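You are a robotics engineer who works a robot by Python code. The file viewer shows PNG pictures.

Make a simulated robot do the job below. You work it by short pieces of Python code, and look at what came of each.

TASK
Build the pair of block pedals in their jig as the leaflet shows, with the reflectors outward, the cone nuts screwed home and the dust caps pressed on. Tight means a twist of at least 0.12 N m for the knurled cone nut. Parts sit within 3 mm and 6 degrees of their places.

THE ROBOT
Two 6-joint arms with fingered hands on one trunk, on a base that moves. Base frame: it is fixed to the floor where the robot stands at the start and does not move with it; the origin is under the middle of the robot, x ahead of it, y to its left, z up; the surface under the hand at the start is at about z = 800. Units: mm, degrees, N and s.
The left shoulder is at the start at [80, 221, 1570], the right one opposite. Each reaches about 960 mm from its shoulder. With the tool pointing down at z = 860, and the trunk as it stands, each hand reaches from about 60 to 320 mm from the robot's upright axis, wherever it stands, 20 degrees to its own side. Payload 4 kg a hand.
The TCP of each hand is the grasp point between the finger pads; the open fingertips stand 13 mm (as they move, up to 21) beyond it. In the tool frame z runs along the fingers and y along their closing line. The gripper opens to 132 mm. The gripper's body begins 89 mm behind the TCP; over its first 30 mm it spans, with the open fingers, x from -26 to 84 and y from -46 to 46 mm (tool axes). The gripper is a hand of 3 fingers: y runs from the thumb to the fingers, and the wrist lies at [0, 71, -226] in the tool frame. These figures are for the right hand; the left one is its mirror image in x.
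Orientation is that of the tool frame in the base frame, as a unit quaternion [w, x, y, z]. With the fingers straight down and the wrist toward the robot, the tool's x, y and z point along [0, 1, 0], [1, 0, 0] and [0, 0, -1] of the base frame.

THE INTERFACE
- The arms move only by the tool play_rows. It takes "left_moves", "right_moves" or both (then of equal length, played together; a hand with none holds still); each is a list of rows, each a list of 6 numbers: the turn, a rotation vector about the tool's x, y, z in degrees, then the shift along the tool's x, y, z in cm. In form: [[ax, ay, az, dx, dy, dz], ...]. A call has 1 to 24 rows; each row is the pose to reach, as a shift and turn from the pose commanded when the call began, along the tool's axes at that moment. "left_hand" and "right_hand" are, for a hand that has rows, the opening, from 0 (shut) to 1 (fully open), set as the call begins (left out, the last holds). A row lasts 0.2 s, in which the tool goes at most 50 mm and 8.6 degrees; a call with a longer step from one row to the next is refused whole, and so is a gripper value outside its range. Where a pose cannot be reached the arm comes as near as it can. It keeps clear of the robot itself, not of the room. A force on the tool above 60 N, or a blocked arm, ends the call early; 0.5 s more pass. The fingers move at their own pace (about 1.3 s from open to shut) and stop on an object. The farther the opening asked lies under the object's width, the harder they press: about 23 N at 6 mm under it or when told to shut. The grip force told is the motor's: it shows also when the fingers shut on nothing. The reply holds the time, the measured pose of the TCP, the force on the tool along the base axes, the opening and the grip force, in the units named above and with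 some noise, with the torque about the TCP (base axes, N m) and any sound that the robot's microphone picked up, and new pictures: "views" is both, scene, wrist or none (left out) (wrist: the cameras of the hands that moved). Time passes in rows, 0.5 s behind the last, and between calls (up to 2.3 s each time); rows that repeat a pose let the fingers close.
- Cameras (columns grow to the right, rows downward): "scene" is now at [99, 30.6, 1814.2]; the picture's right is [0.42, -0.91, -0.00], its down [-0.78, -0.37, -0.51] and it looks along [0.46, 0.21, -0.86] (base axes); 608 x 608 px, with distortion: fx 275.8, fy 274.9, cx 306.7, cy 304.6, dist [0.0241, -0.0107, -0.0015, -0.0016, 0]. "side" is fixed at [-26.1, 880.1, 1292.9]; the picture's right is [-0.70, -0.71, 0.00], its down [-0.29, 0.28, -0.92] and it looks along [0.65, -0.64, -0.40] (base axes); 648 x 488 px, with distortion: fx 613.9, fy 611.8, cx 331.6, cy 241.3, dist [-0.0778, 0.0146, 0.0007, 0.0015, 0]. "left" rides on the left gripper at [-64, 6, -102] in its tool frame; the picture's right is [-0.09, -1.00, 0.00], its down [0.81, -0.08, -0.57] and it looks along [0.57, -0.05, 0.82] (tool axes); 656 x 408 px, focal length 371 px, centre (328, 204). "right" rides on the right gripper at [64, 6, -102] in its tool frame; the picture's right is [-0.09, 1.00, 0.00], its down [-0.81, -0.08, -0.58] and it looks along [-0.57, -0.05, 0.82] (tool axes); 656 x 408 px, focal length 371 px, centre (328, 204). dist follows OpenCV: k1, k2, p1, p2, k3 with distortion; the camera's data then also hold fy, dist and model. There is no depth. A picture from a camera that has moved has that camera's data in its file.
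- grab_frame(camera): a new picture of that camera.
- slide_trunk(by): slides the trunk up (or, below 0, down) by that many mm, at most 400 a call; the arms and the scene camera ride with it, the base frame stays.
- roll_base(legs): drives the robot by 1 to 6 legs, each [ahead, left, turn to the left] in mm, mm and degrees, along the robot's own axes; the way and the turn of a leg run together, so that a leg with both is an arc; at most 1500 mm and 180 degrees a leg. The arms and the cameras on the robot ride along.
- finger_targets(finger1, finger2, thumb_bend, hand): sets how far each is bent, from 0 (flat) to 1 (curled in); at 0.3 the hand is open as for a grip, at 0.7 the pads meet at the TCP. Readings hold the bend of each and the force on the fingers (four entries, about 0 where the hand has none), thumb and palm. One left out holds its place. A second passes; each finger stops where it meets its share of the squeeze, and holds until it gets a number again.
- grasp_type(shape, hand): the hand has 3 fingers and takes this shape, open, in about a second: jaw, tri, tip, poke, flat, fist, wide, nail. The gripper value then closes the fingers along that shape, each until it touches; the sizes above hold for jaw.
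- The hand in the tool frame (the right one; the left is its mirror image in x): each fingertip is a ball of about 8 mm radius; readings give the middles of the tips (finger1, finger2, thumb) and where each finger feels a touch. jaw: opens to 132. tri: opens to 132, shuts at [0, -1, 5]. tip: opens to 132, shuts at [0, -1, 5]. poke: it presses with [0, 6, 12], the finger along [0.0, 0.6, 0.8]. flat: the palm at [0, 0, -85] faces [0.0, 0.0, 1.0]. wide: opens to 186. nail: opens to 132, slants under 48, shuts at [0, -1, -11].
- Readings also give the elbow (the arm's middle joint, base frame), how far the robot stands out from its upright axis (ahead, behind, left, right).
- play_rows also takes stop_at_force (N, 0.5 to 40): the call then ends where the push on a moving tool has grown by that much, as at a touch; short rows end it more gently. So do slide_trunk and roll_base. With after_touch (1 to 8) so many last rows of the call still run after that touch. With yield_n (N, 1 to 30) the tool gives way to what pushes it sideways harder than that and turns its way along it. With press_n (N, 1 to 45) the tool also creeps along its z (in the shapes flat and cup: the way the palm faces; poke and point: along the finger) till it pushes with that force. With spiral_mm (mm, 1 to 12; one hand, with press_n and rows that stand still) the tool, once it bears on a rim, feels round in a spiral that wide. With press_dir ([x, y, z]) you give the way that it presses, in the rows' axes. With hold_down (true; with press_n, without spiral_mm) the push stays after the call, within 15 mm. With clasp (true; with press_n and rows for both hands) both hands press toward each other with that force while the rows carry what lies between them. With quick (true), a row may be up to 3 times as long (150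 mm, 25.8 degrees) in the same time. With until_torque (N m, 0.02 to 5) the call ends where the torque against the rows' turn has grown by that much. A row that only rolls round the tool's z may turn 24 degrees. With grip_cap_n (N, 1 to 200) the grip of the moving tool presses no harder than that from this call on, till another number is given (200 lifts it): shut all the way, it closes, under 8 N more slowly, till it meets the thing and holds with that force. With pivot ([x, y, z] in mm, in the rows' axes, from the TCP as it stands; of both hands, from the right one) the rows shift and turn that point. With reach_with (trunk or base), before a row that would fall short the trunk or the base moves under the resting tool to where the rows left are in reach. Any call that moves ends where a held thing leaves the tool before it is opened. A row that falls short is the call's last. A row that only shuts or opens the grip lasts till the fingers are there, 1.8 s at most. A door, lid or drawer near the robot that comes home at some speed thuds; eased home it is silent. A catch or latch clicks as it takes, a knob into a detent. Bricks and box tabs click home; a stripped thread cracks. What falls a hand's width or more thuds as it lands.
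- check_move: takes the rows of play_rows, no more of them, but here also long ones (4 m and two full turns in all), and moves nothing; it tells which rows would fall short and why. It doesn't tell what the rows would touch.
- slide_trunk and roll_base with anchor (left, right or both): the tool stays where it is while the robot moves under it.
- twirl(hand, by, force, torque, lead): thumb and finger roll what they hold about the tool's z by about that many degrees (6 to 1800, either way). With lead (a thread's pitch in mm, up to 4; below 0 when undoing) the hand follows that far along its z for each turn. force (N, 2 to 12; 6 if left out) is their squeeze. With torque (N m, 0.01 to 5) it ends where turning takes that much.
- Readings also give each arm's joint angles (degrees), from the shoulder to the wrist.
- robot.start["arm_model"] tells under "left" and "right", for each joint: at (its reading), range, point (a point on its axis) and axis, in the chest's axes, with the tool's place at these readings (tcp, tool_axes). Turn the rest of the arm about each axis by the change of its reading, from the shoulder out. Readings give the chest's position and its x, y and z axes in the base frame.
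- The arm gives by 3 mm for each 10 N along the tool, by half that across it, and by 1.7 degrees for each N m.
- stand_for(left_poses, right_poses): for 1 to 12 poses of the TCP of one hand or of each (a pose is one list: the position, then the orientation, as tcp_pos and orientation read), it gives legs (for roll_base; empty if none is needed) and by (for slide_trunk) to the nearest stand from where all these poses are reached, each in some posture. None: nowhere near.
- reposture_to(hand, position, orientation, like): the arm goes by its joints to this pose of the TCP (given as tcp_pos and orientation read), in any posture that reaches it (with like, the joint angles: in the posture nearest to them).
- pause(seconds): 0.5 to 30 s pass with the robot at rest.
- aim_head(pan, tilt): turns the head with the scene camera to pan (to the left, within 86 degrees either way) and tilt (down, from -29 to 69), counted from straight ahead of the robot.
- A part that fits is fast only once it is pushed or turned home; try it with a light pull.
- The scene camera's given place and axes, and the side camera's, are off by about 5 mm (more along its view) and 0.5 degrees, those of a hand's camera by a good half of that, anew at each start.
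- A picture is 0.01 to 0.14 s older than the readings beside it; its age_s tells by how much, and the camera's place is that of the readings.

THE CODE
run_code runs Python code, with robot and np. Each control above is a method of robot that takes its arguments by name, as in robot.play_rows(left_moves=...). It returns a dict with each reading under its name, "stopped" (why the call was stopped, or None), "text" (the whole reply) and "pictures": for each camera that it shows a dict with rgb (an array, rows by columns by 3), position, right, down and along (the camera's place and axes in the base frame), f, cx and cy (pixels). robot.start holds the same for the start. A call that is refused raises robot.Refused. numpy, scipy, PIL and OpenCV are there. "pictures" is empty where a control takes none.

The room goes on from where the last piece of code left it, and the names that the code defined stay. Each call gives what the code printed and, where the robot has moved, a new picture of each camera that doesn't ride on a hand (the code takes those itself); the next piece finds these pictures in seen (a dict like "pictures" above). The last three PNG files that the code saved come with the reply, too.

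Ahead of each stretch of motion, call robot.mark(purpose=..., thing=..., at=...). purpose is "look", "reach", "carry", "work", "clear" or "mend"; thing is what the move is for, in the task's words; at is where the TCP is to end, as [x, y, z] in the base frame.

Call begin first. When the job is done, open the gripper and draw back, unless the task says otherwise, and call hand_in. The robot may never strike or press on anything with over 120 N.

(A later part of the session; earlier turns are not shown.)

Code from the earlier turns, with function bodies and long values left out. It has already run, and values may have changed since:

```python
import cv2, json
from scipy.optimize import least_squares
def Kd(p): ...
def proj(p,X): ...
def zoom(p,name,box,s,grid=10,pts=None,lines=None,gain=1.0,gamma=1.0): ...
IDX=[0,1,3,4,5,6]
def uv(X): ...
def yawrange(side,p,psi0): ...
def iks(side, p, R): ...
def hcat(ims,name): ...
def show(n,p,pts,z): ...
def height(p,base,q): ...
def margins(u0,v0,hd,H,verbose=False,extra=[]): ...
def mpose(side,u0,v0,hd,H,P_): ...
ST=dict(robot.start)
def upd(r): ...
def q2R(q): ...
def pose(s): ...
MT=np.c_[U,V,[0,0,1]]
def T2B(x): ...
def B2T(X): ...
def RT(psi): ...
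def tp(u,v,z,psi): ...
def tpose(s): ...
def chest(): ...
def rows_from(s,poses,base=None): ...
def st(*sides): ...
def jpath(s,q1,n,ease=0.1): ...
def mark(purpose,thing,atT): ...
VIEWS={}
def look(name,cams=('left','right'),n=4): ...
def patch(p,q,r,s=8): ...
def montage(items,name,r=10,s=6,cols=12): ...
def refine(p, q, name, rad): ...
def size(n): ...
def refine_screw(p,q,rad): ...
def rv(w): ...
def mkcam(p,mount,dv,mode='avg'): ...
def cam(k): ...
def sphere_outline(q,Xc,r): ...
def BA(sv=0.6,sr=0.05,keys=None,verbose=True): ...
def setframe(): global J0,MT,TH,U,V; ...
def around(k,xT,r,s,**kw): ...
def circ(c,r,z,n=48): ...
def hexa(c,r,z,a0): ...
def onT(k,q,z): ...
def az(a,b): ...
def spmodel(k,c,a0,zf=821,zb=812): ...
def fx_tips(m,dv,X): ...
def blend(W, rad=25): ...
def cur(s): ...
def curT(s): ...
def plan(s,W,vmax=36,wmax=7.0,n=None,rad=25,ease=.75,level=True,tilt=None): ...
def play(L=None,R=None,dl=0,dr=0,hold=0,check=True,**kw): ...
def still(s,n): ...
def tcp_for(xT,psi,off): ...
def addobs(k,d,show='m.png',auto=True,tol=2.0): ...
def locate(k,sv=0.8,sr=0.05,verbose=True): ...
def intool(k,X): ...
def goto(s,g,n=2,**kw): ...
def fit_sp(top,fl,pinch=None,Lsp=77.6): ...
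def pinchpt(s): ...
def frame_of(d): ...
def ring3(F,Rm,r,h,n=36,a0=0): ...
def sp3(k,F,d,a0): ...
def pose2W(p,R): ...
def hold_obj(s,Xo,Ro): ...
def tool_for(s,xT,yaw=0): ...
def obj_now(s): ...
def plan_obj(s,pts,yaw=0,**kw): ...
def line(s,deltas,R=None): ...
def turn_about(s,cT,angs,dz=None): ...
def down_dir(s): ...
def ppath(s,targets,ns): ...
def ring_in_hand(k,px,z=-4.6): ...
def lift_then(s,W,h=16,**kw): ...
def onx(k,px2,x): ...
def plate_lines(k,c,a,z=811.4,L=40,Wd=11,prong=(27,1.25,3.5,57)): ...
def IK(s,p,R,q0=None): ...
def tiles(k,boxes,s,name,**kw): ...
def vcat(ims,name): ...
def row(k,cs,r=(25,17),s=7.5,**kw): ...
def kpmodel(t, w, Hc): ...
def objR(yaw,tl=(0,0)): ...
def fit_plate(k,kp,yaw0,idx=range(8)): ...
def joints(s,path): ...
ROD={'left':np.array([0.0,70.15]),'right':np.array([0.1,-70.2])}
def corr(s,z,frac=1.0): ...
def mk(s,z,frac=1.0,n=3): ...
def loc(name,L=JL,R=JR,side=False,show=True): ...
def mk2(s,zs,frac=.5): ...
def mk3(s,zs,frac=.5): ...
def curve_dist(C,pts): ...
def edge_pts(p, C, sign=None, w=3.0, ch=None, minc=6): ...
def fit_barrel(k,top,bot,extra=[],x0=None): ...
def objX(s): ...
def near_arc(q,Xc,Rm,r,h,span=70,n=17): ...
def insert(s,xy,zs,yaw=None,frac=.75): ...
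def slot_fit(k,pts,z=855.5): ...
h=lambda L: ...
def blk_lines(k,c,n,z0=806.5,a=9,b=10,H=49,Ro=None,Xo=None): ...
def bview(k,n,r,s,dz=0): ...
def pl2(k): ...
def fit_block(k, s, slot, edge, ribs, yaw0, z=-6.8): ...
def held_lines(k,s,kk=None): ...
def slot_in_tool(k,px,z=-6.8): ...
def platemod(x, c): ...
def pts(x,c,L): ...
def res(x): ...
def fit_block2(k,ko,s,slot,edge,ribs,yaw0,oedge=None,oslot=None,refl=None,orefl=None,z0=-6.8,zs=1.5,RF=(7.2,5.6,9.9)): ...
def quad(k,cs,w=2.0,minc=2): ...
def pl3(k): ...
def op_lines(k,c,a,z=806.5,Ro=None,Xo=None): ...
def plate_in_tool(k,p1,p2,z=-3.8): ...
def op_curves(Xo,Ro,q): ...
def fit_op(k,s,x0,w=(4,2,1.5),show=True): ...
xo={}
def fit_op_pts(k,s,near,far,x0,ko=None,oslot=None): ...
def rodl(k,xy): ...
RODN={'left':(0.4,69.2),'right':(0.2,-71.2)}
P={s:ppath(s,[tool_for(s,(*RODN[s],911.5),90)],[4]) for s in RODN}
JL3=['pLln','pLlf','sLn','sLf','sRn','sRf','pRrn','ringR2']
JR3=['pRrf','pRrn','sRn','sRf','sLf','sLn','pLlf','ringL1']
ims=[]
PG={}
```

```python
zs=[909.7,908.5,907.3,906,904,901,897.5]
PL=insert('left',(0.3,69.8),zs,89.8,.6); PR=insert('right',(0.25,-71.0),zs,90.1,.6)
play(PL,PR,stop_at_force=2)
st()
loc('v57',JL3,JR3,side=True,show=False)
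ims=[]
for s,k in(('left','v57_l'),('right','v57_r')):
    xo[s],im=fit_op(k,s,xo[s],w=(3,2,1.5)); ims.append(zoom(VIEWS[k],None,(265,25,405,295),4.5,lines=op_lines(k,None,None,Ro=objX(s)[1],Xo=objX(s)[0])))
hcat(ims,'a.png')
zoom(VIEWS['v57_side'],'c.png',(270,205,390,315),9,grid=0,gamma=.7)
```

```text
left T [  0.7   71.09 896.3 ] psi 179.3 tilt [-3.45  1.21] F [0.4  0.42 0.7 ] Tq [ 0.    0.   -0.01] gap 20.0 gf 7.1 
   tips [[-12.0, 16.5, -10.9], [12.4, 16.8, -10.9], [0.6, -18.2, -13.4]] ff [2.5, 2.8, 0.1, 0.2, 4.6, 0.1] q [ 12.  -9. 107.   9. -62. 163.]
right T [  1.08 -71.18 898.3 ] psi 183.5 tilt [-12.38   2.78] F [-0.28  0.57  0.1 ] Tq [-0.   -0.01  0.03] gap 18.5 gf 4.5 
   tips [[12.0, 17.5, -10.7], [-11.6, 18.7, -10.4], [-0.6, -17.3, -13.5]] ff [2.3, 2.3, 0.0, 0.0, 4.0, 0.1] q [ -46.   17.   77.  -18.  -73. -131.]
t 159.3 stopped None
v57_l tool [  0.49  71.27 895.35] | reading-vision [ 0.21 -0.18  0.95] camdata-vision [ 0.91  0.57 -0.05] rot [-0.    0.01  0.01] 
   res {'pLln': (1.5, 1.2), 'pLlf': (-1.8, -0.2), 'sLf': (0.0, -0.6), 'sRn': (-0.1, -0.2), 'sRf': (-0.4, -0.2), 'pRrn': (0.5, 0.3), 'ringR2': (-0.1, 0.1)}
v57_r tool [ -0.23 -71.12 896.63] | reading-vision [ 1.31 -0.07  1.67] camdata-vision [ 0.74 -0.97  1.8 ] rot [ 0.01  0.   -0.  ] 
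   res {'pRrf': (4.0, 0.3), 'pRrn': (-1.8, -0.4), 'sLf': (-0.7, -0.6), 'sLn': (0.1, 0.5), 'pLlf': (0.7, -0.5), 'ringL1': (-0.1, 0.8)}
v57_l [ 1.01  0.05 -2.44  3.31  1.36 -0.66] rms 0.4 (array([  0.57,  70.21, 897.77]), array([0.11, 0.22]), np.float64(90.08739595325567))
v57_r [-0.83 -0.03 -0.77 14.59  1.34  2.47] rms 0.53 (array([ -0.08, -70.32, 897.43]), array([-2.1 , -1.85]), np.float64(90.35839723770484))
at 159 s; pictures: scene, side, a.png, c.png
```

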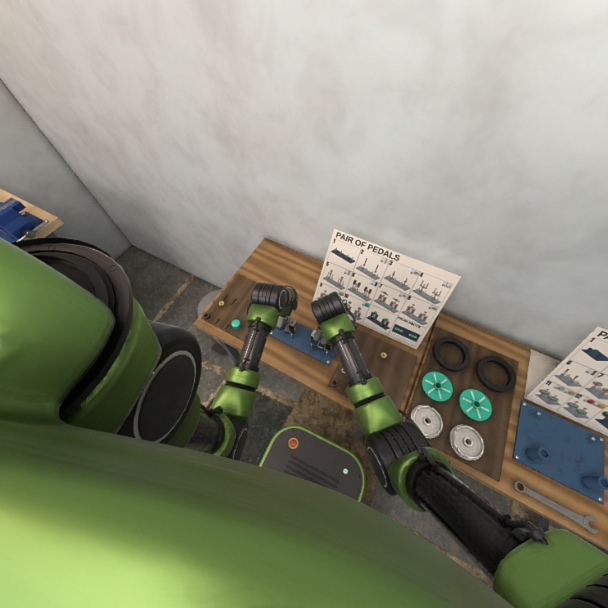

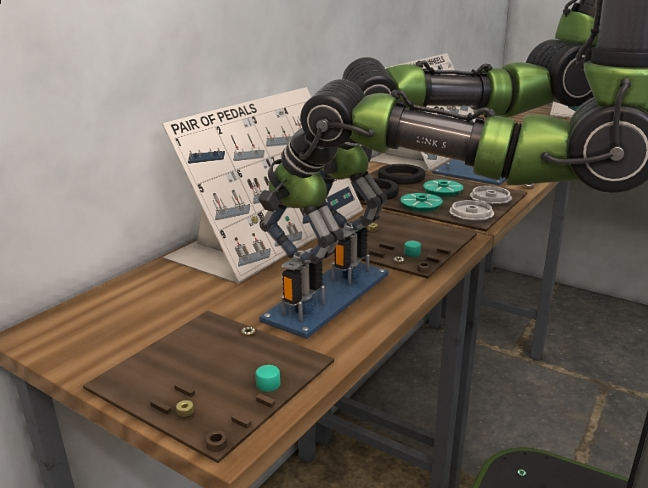

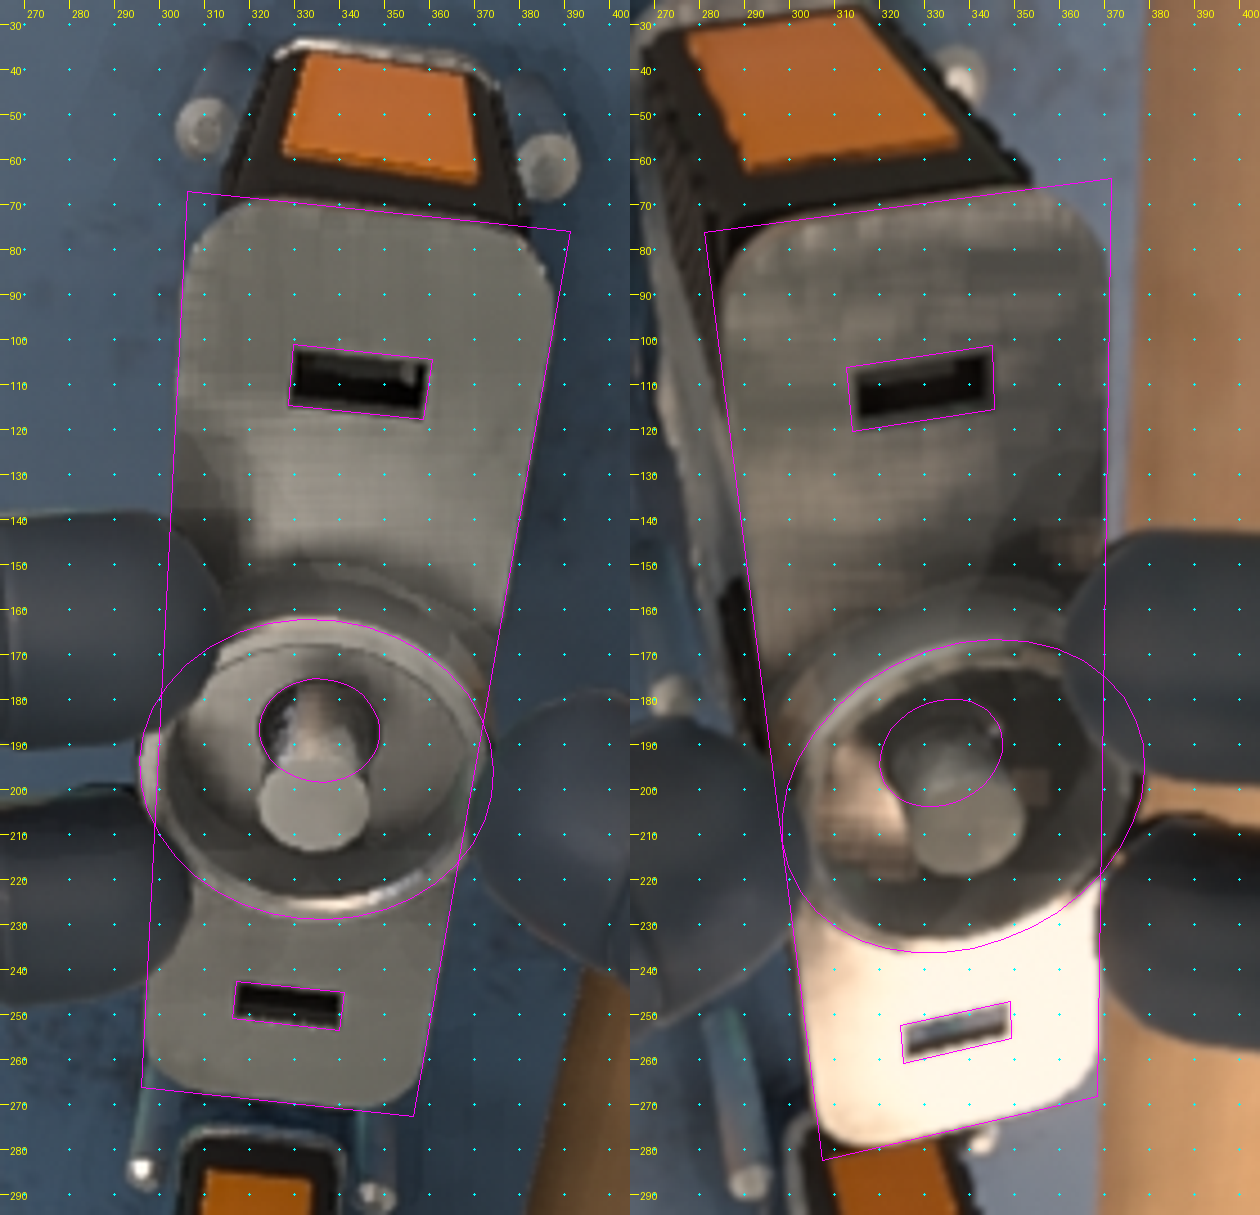

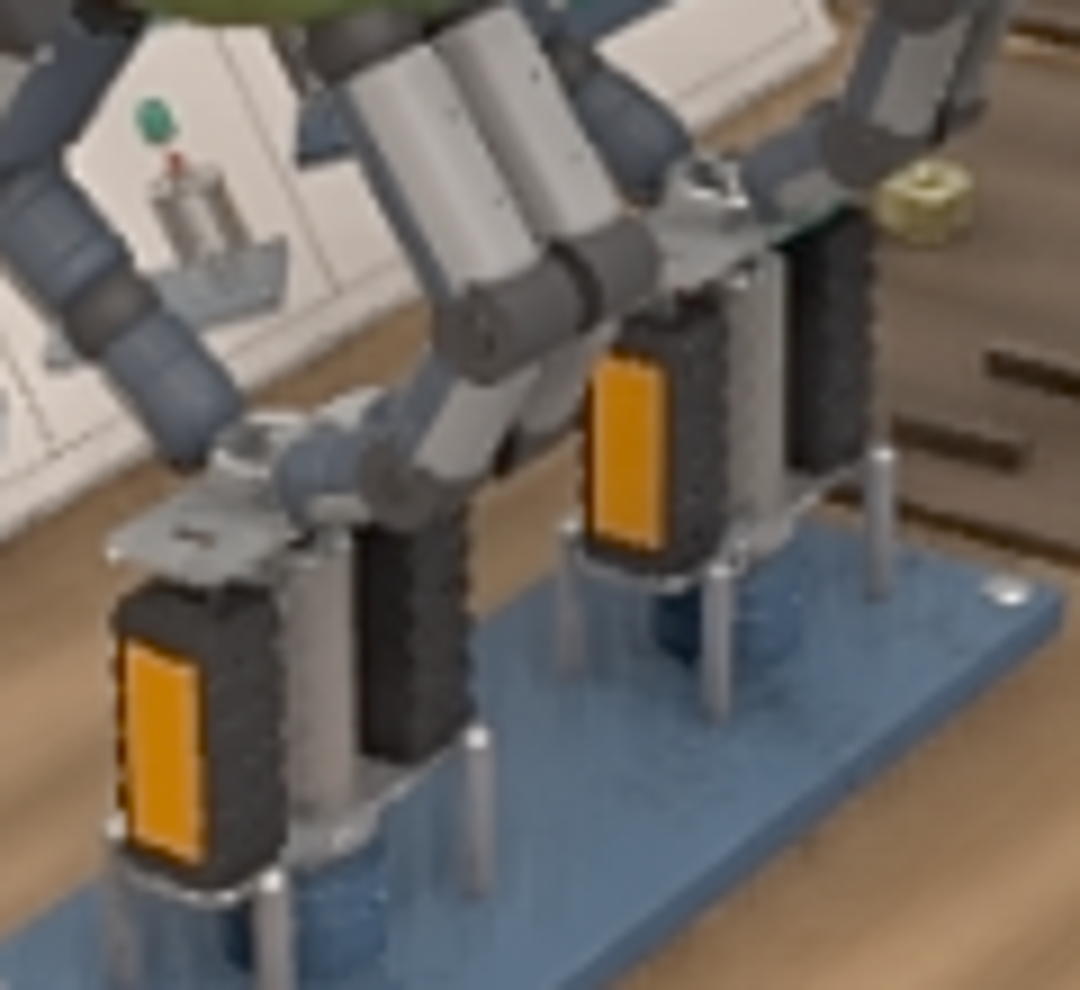

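```python
zs=[896,894.7,893.4,892,890.5,889,887.8,887]
PL=insert('left',(-0.1,70.3),zs,89.9,.5); 
PR=line('right',[(0.3,0,z-897.4) for z in zs])
play(PL,PR,stop_at_force=2.5)
st()
loc('v58',JL3,JR3,side=True,show=False)
ims=[]
for s,k in(('left','v58_l'),('right','v58_r')):
    xo[s],im=fit_op(k,s,xo[s],w=(3,2,1.5)); ims.append(zoom(VIEWS[k],None,(265,25,405,295),4.5,lines=op_lines(k,None,None,Ro=objX(s)[1],Xo=objX(s)[0])))
hcat(ims,'a.png')
zoom(VIEWS['v58_side'],'c.png',(270,205,390,315),9,grid=0,gamma=.7)
```

```text
>> ["stopped in row 8 (left hand): the force on the tool changed by as much as was asked; the commanded pose now lies on the row's line, as far along as the tool got"]
left T [ -0.29  70.79 886.6 ] psi 179.3 tilt [-3.45  1.21] F [-0.12 -1.    0.3 ] Tq [ 0.    0.   -0.02] gap 20.6 gf 7.3 
   tips [[-11.6, 15.2, -11.9], [12.4, 16.8, -10.9], [0.6, -18.2, -13.4]] ff [2.9, 4.2, 0.0, 0.1, 5.0, 0.0] q [ 12.  -9. 106.   9. -61. 162.]
right T [ -0.03 -70.64 889.  ] psi 183.5 tilt [-12.38   2.78] F [-0.27  0.16  0.3 ] Tq [-0.01  0.02  0.01] gap 18.5 gf 5.6 
   tips [[12.0, 17.5, -10.7], [-11.6, 18.7, -10.4], [-0.6, -17.3, -13.5]] ff [2.1, 3.6, 0.1, 0.0, 4.1, 0.1] q [ -45.   18.   75.  -18.  -71. -131.]
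t 161.5 stopped stopped in row 8 (left hand): the force on the tool changed by as much as was asked; the commanded pose now lies on the row's line, as far along as the tool got
v58_l tool [  0.32  71.24 885.87] | reading-vision [-0.61 -0.45  0.73] camdata-vision [-0.46  0.58  0.31] rot [0.01 0.01 0.01] 
   res {'pLln': (1.2, 0.6), 'pLlf': (-2.2, 0.1), 'sLf': (0.1, -1.5), 'sRn': (-0.2, -0.1), 'sRf': (-0.1, -0.2), 'pRrn': (0.5, 0.1), 'ringR2': (-0.1, 0.2)}
v58_r tool [  0.82 -70.29 887.21] | reading-vision [-0.84 -0.35  1.79] camdata-vision [ 0.53 -1.39  3.  ] rot [ 0.01 -0.01 -0.03] 
   res {'pRrf': (3.9, -0.6), 'pRrn': (-2.3, 0.7), 'sLf': (-0.8, -0.5), 'sLn': (-0.1, -0.6), 'pLlf': (1.3, 0.3), 'ringL1': (-0.2, 1.0)}
v58_l [ 1.21 -0.21 -2.77  3.03  1.53 -0.75] rms 0.3 (array([  0.68,  69.98, 888.6 ]), array([0.35, 0.46]), np.float64(90.11759317253752))
v58_r [-0.53  0.22 -1.61 13.13  3.37  3.15] rms 0.53 (array([  0.93, -69.85, 888.85]), array([-0.57,  0.26]), np.float64(89.91326765697444))
at 162 s; pictures: scene, side, a.png, c.png
```

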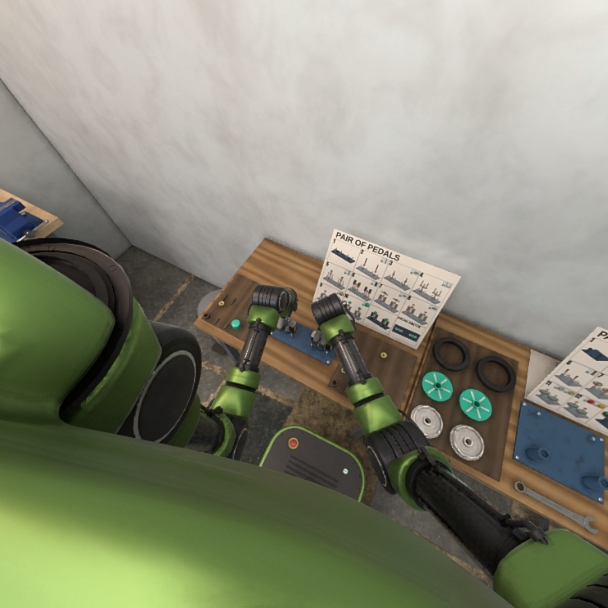

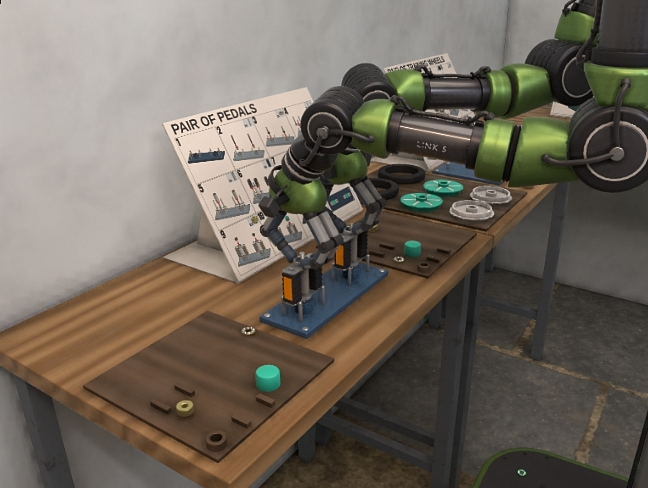

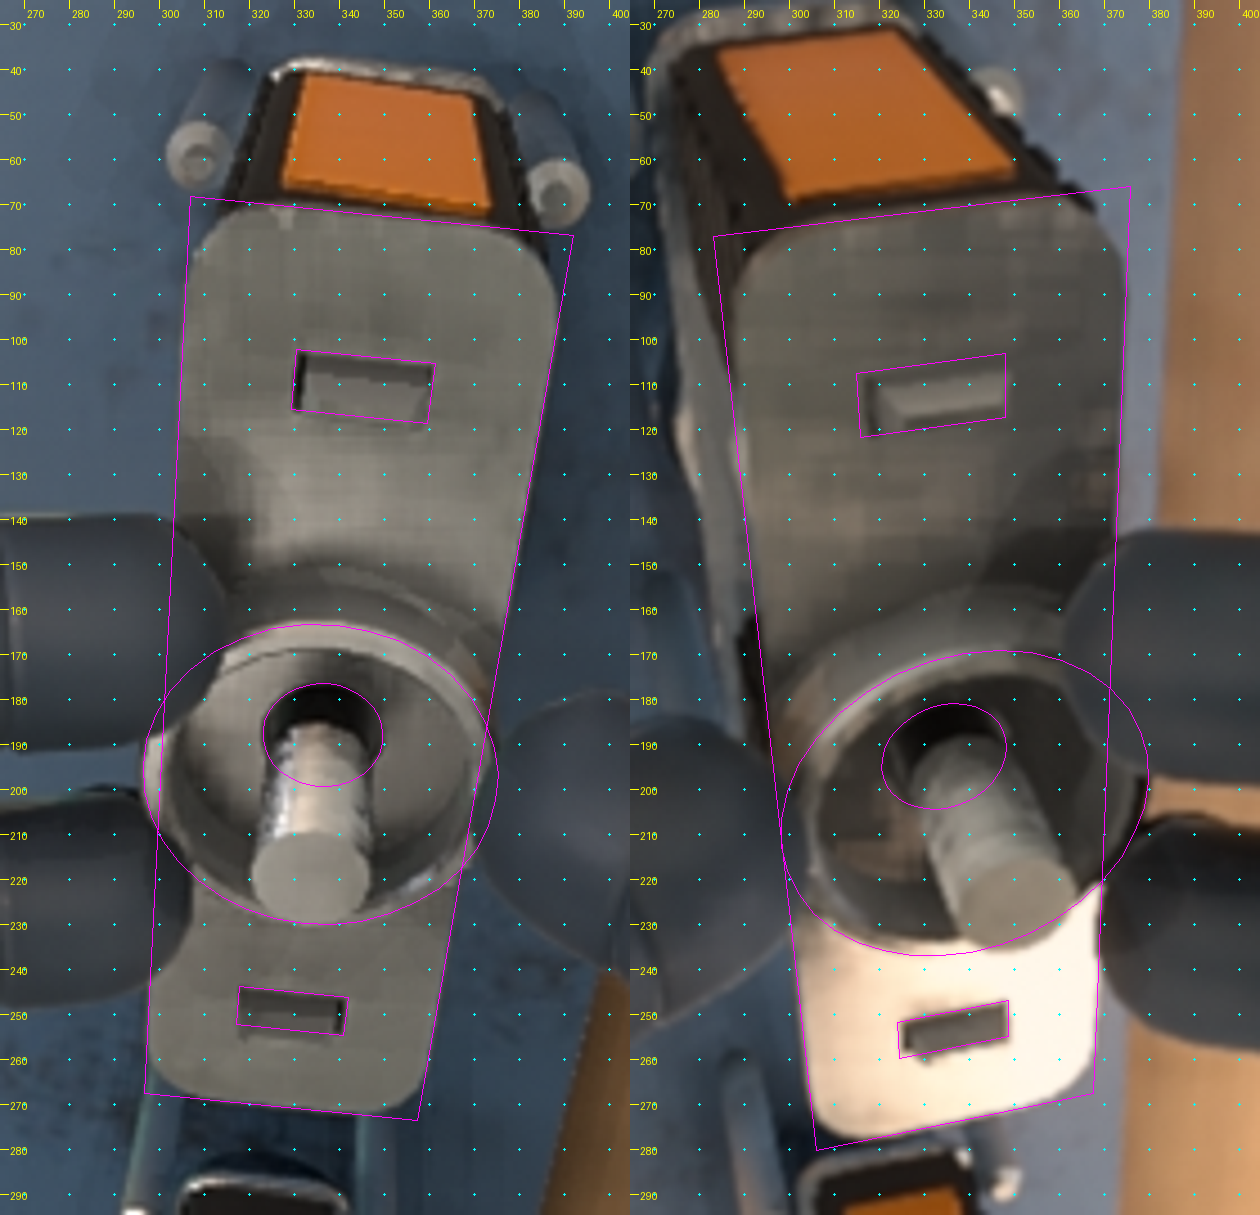

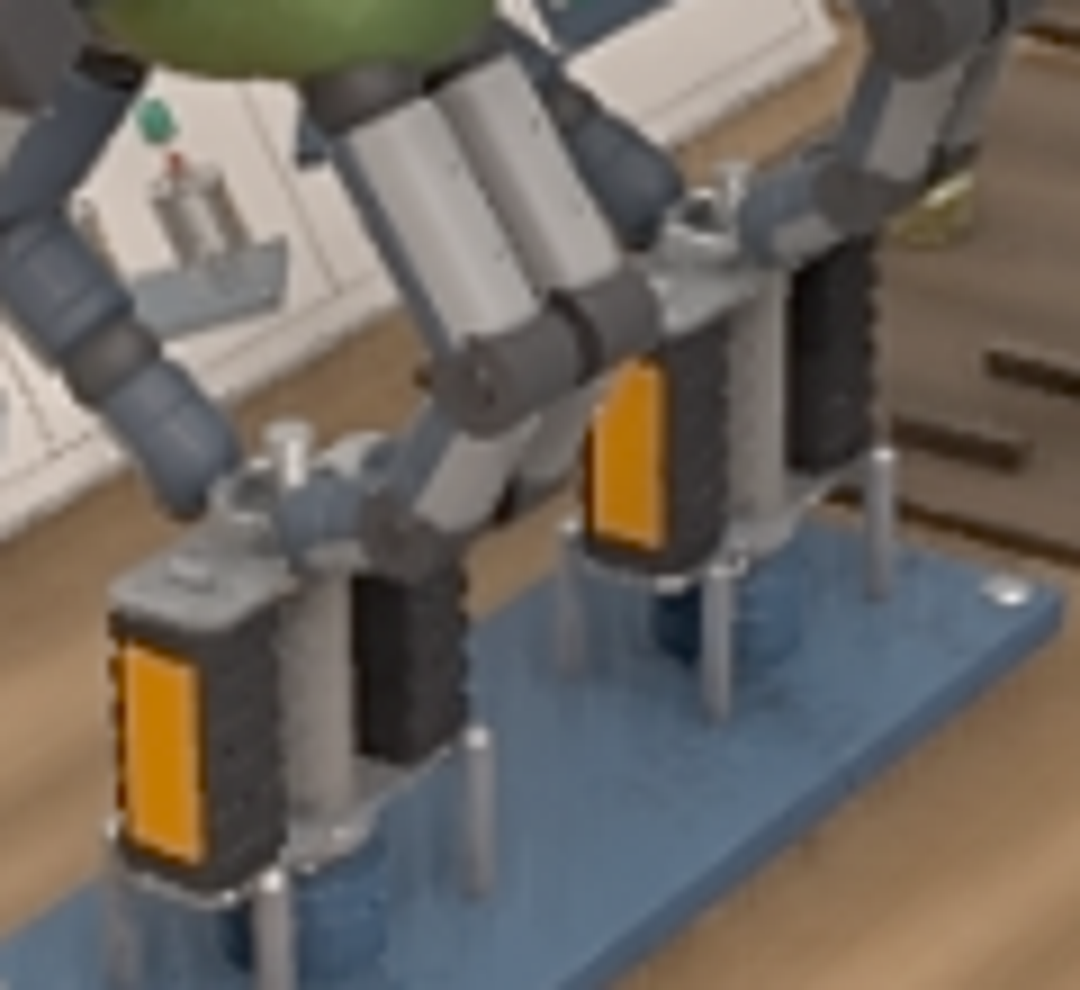

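```python
RG={'left':(33.7,163.9),'right':(-37.3,-177.6)}
gL=tcp_for((*RG['left'],828),170,(0,2,0)); gR=tcp_for((*RG['right'],832),128,(0,2,0))
cl,cr=curT('left'),curT('right')
PL=plan('left',[(cl[0],cl[1],925,cl[3]),(28,150,915,172),gL],n=12,rad=25)
PR=plan('right',[(cr[0],cr[1],928,cr[3]),(-30,-160,912,148),gR],n=12,rad=25)
for P in(PL,PR): print(np.round([[*B2T(p),np.degrees(np.arctan2((MT.T@R)[1,1],(MT.T@R)[0,1]))] for p,R in P]).tolist())
mark('reach','ball rings',gL)
play(PL,PR,dl=2,dr=2,left_hand=.26,right_hand=.26)
st()
look('v59',['left','right','side'])
vcat([zoom(VIEWS[k],None,(0,0,656,408),2,grid=0,lines=[proj(cam(k),circ(RG[s],10,808.7))]) for s,k in(('left','v59_l'),('right','v59_r'))],'a.png')
zoom(VIEWS['v59_side'],'c.png',(270,205,390,335),8,grid=0,gamma=.7)
```

```text
[[0.0, 71.0, 889.0, 179.0], [0.0, 71.0, 898.0, 179.0], [1.0, 73.0, 914.0, 179.0], [7.0, 90.0, 922.0, 178.0], [15.0, 113.0, 920.0, 175.0], [23.0, 135.0, 916.0, 173.0], [29.0, 151.0, 899.0, 172.0], [31.0, 156.0, 876.0, 171.0], [33.0, 159.0, 855.0, 171.0], [35.0, 162.0, 840.0, 170.0], [35.0, 163.0, 831.0, 170.0], [36.0, 164.0, 828.0, 170.0]]
[[1.0, -70.0, 893.0, -177.0], [1.0, -70.0, 909.0, -177.0], [-3.0, -82.0, 924.0, 179.0], [-9.0, -99.0, 923.0, 172.0], [-15.0, -117.0, 920.0, 165.0], [-21.0, -134.0, 917.0, 158.0], [-27.0, -151.0, 911.0, 151.0], [-31.0, -163.0, 895.0, 144.0], [-33.0, -170.0, 869.0, 137.0], [-35.0, -175.0, 848.0, 132.0], [-36.0, -178.0, 836.0, 129.0], [-36.0, -179.0, 832.0, 128.0]]
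left T [ 36.73 163.21 828.9 ] psi 169.6 tilt [-0.06  0.51] F [ 0.82 -0.49 -1.1 ] Tq [-0.   -0.05 -0.01] gap 34.5 gf 0.1 
   tips [[-11.4, 24.7, -11.0], [12.5, 25.6, -10.5], [0.2, -26.5, -11.7]] ff [0.0, 0.0, 0.0, 0.1, 0.1, 0.0] q [ 26.   1.  84.  29. -56. 130.]
right T [ -37.56 -180.35  833.4 ] psi 128.1 tilt [0.2  0.16] F [ 0.21 -0.45 -0.9 ] Tq [0.   0.01 0.02] gap 34.1 gf 0.1 
   tips [[11.8, 25.2, -10.2], [-12.4, 24.9, -10.3], [0.2, -25.6, -12.4]] ff [0.0, 0.1, 0.0, 0.0, 0.0, 0.1] q [-48.   7.  78. -39. -94. -76.]
t 165.6 stopped None
at 166 s; pictures: scene, side, a.png, c.png
```

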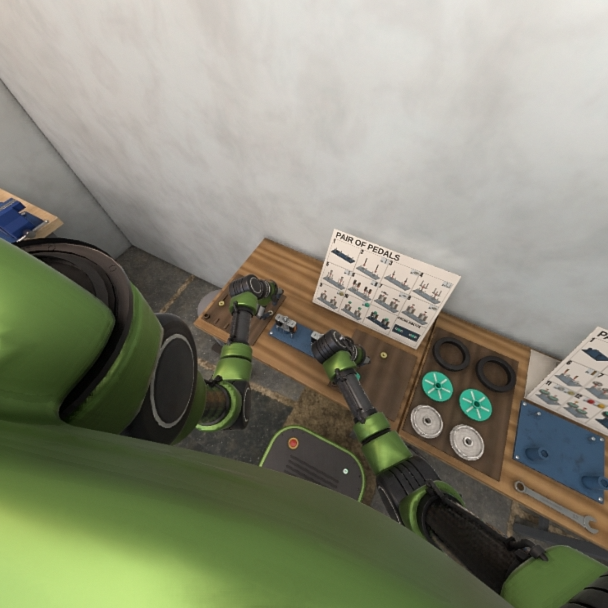

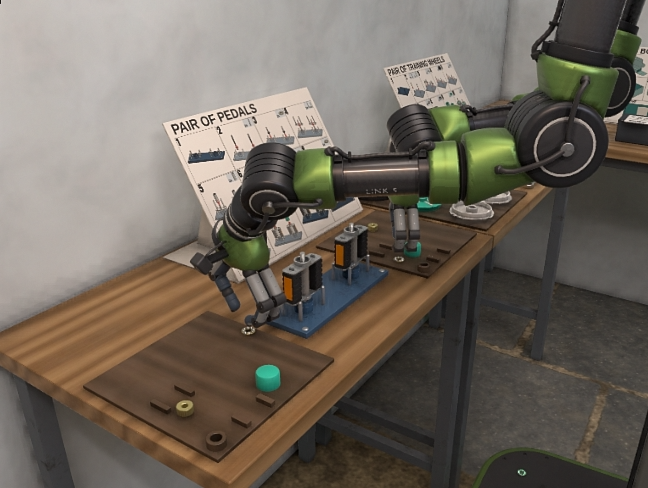

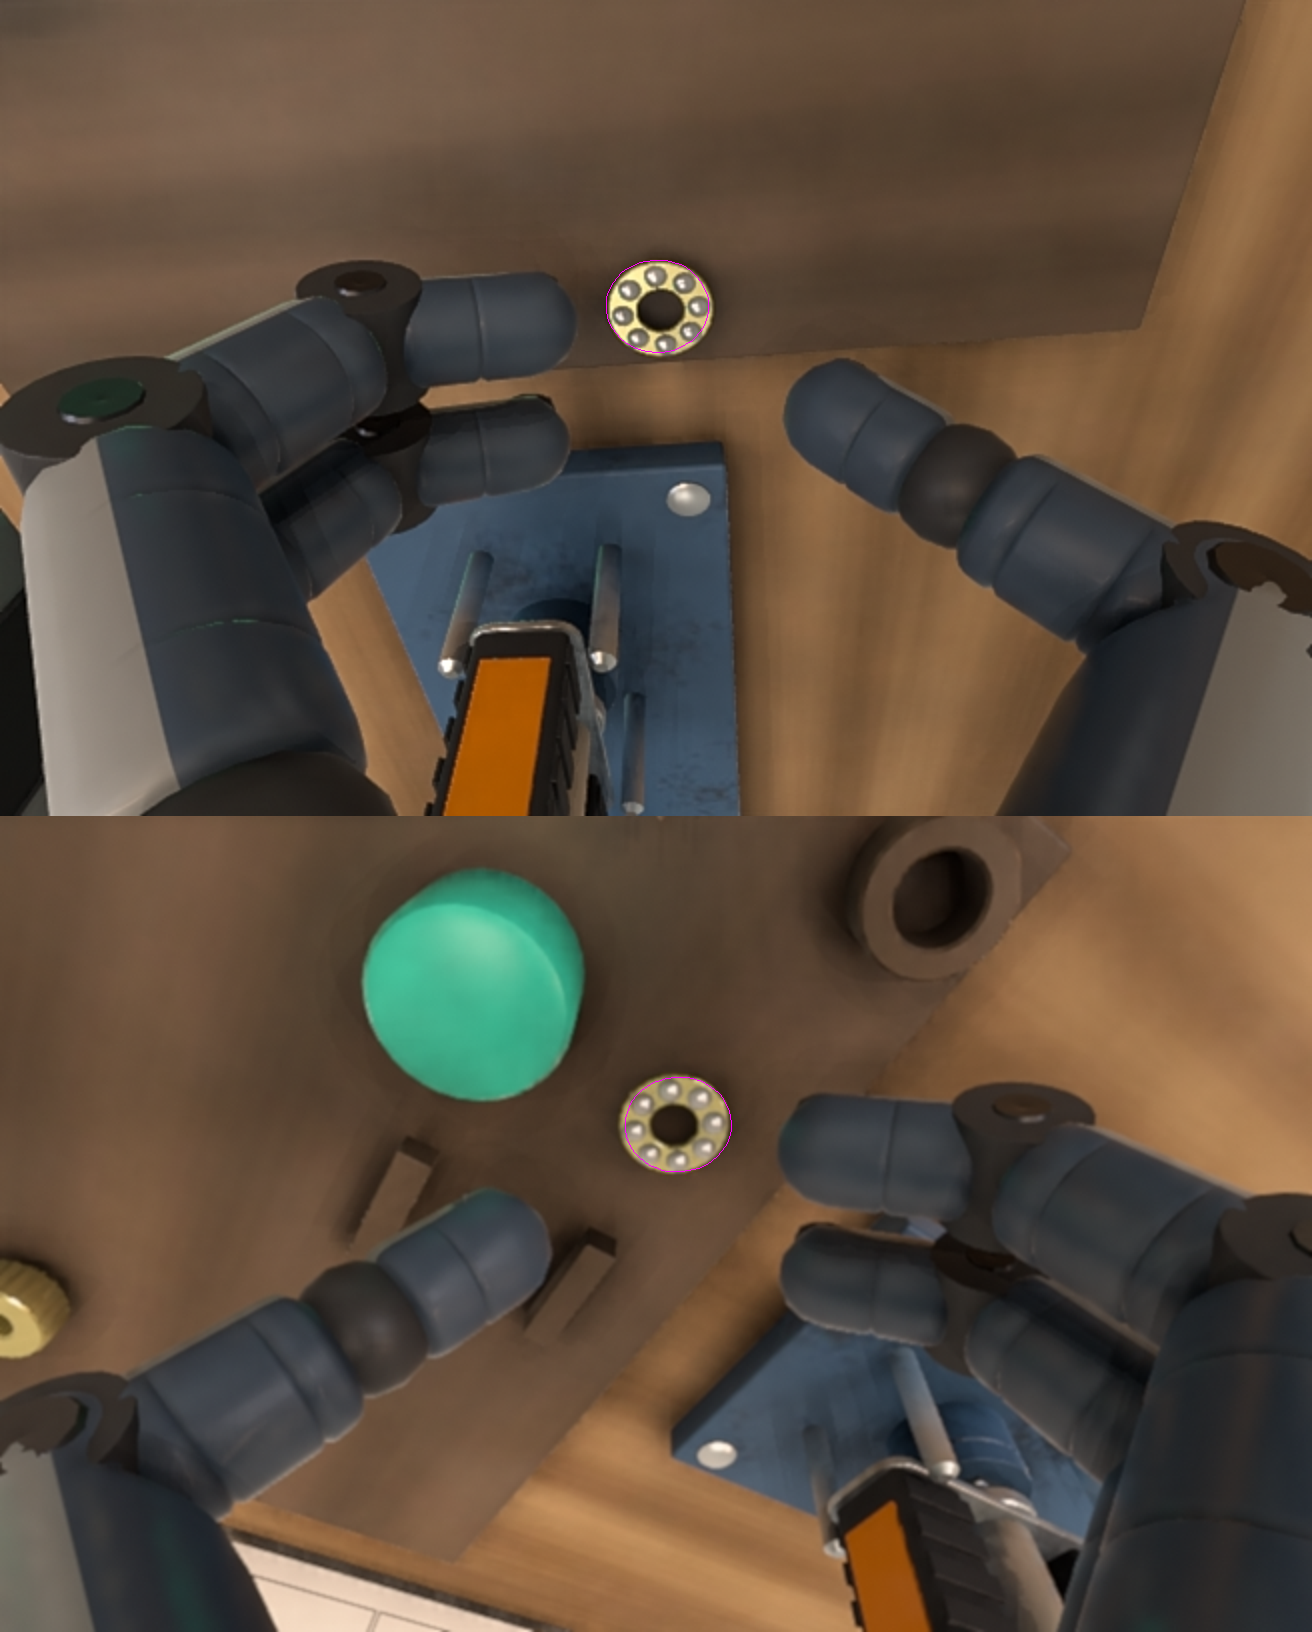

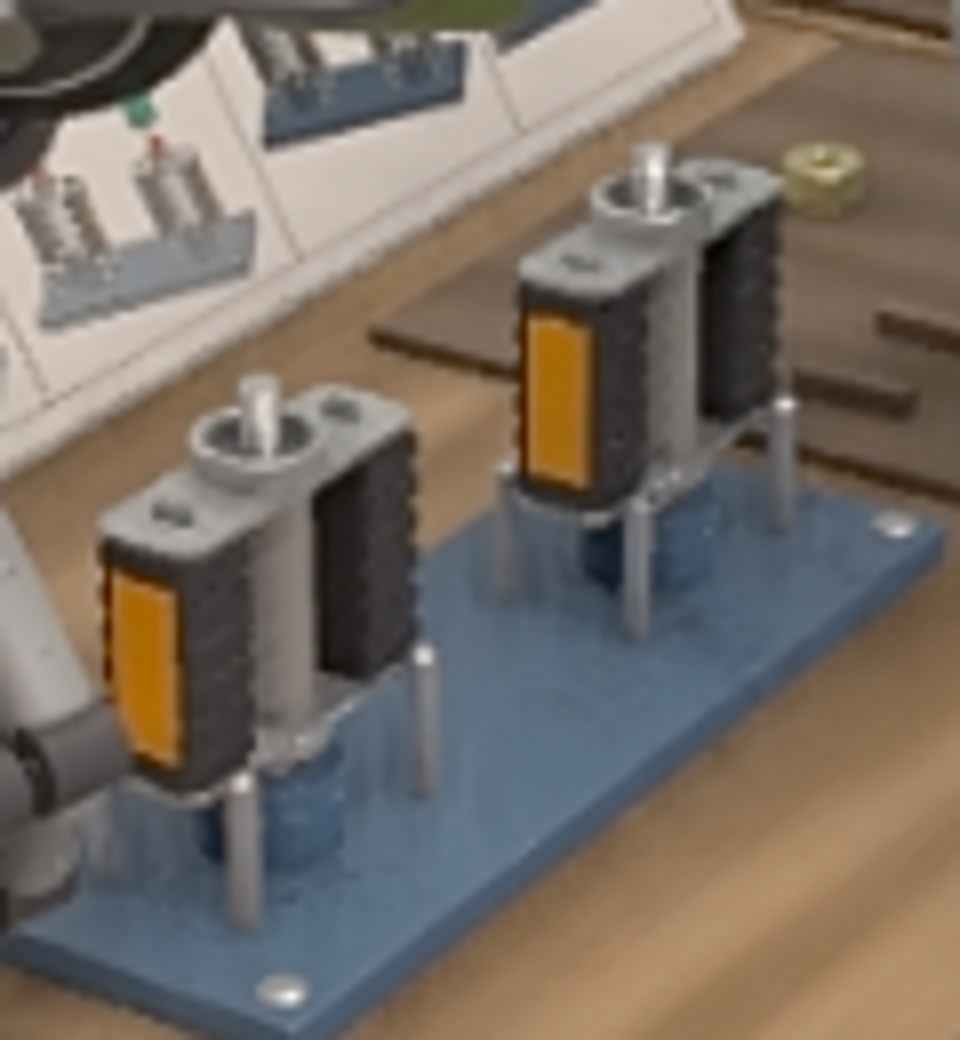

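```python
it=addobs('v59_l',{'ringL1':(660,309),'sLf':(688,498),'pLln':(450,667),'pLlf':(602,661)}); locate('v59_l')
it+=addobs('v59_r',{'ringR2':(675,1124-816),'sRf':(716,1455-816),'pRrn':(946,1469-816)}); locate('v59_r')
montage(it,'m.png',r=28,s=3,cols=13)
for s,k in(('left','v59_l'),('right','v59_r')): print(intool(k,T2B([*RG[s],808.7])))
def cyl_sil(q,Xo,Ro,r,h0,h1):
    P_=np.r_[proj(q,ring3(Xo,Ro,r,h0,72)),proj(q,ring3(Xo,Ro,r,h1,72))].astype(np.float32)
    H=cv2.convexHull(P_)[:,0]; return np.r_[H,H[:1]]
def teal_contour(k,c):
    im=VIEWS[k]['rgb'].astype(float); m=((im[...,1]-im[...,0])>25).astype(np.uint8)
    n,lab=cv2.connectedComponents(m); m=(lab==lab[int(c[1]),int(c[0])]).astype(np.uint8)
    C=cv2.findContours(m,cv2.RETR_EXTERNAL,cv2.CHAIN_APPROX_NONE)[0][0][:,0].astype(float); return C[::2]
C=teal_contour('v59_r',(237,85)); q=cam('v59_r')
r_=least_squares(lambda x:curve_dist(cyl_sil(q,T2B([x[0],x[1],806.5]),MT,x[2],0,x[3]),C),[-45.5,-219,15,20],loss='soft_l1'); print(r_.x,np.abs(r_.fun).mean())
zoom(q,'a.png',(170,15,305,150),6,lines=[cyl_sil(q,T2B([*r_.x[:2],806.5]),MT,r_.x[2],0,r_.x[3])])
```

```text
v59_l tool [ 35.91 164.46 828.41] | reading-vision [ 0.82 -1.25  0.49] camdata-vision [ 0.46  0.76 -0.19] rot [ 0.   -0.01 -0.01] 
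   res {'ringL1': (0.1, 0.2), 'sLf': (0.5, -0.1), 'pLln': (-0.0, 0.2), 'pLlf': (-0.8, -0.4)}
v59_r tool [ -36.87 -179.59  832.34] | reading-vision [-0.69 -0.75  1.06] camdata-vision [-0.08 -1.26  0.04] rot [ 0.01  0.03 -0.02] 
   res {'ringR2': (0.3, -0.2), 'sRf': (0.6, -0.6), 'pRrn': (-1.3, 1.0)}
[ 1.1   2.04 19.7 ]
[-0.76  1.84 23.64]
[ -44.89 -218.65   15.11   19.79] 0.709670944657696
at 166 s; pictures: m.png, a.png
```

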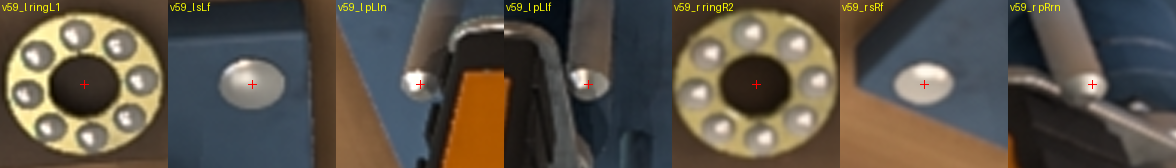

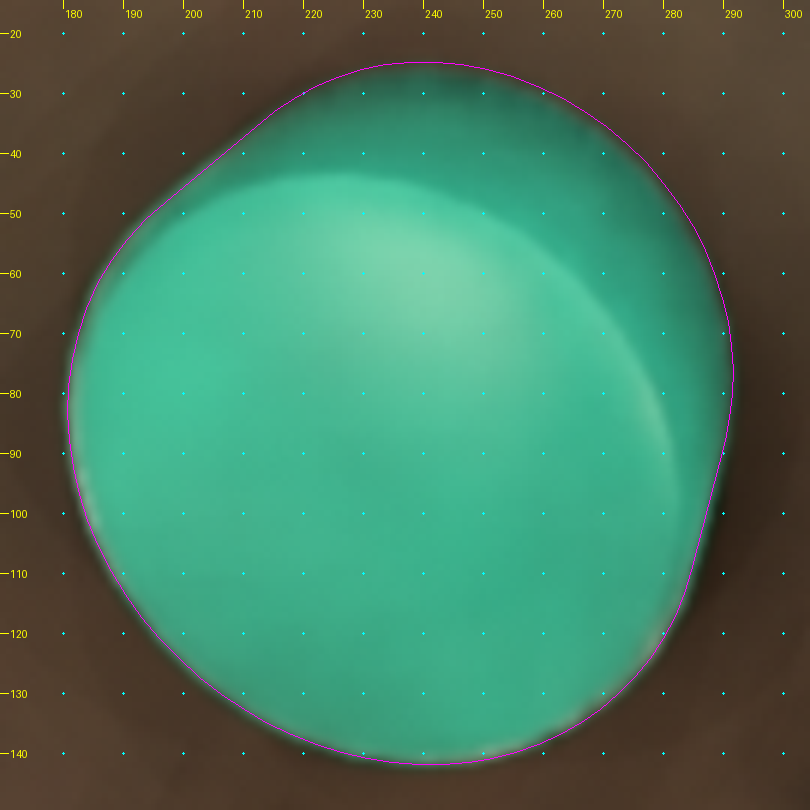

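```python
CAP={'right':(-44.9,-218.65),'left':(-72,258)}
G={}
for s,psi in(('left',169.6),('right',128)):
    g=tcp_for((*RG[s],806),psi,(0,1.5,0)); c=curT(s); g[:2]=c[:2]+(g[:2]-c[:2])*.6; G[s]=g
mark('reach','ball rings',(*G['left'][:2],804))
play(goto('left',G['left'],3),goto('right',G['right'],3),left_hand=.22,right_hand=.22)
play(still('left',3),still('right',3),press_n=3)
st(); look('v60')
hcat([zoom(VIEWS[k],None,(240,120,440,280),3.2) for k in('v60_l','v60_r')],'a.png')
```

```text
left T [ 34.86 162.6  802.9 ] psi 169.6 tilt [0.25 0.03] F [-0.48 -0.31  1.1 ] Tq [-0.   -0.05  0.01] gap 27.9 gf 0.0 
   tips [[-11.8, 21.7, -10.0], [12.3, 21.8, -11.2], [-0.2, -23.0, -12.4]] ff [0.0, 0.0, 0.1, 0.0, 1.4, 0.1] q [ 27.   2.  79.  31. -53. 127.]
right T [ -36.04 -177.61  804.3 ] psi 127.7 tilt [-0.17 -0.27] F [-0.13 -0.59  0.5 ] Tq [-0.02  0.    0.  ] gap 29.0 gf 0.0 
   tips [[11.5, 22.8, -9.9], [-11.7, 21.4, -10.3], [0.1, -23.3, -12.1]] ff [0.0, 0.0, 0.1, 0.0, 0.0, 0.0] q [-48.   9.  71. -39. -91. -73.]
t 167.9 stopped None
at 168 s; pictures: scene, side, a.png
```

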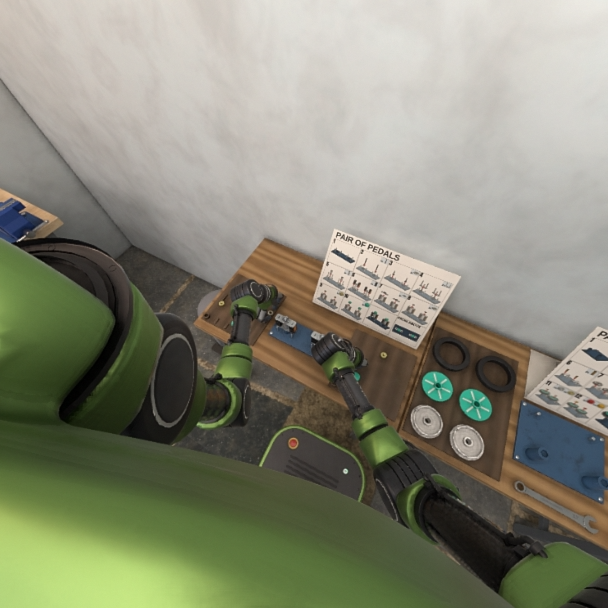

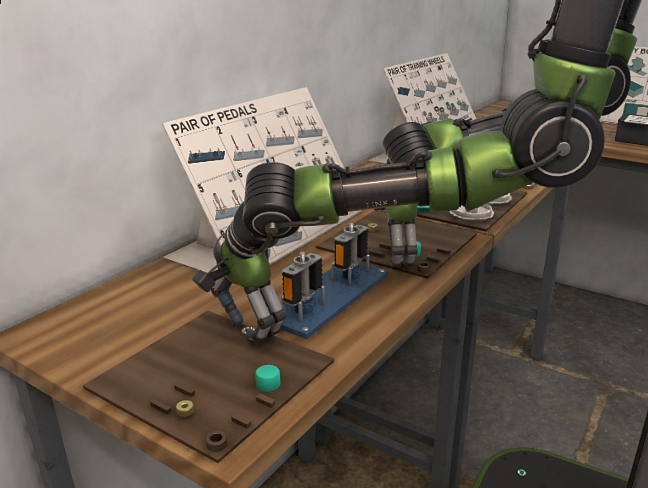

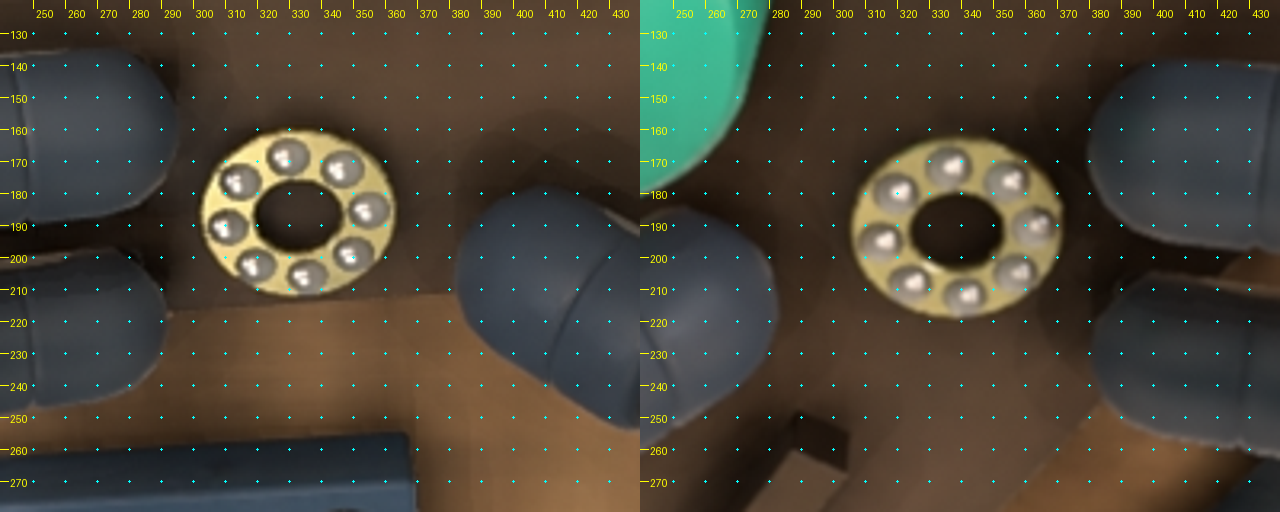

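```python
play(None,still('right',2),press_n=3)
print(ST['right_wrist_force'],ST['right_finger forces'])
play(still('left',6),still('right',6),left_hand=0,right_hand=0,grip_cap_n=5,press_n=3)
st(); look('v61')
hcat([zoom(VIEWS[k],None,(240,120,440,280),3.2) for k in('v61_l','v61_r')],'a.png')
```

```text
[0.2, -0.7, 3.7] [0.0, 0.0, 0.0, 0.0, 3.6, 0.0]
left T [ 34.66 162.64 802.5 ] psi 169.6 tilt [0.35 0.09] F [-0.5   1.44  2.1 ] Tq [ 0.03 -0.03  0.02] gap 9.7 gf 5.0 
   tips [[-11.3, 12.2, -11.2], [11.9, 12.1, -10.6], [0.0, -12.2, -14.3]] ff [2.4, 2.3, 0.0, 0.0, 4.2, 0.0] q [ 27.   2.  79.  31. -53. 127.]
right T [ -36.66 -179.52  803.6 ] psi 127.8 tilt [-0.06 -0.25] F [-0.75 -0.14  4.  ] Tq [ 0.02 -0.01  0.  ] gap 9.3 gf 5.2 
   tips [[12.1, 11.7, -11.6], [-11.5, 11.6, -10.2], [-1.2, -13.6, -13.0]] ff [3.2, 2.4, 0.0, 0.0, 5.6, 0.0] q [-48.   9.  70. -39. -91. -73.]
t 171.3 stopped None
at 171 s; pictures: scene, side, a.png
```

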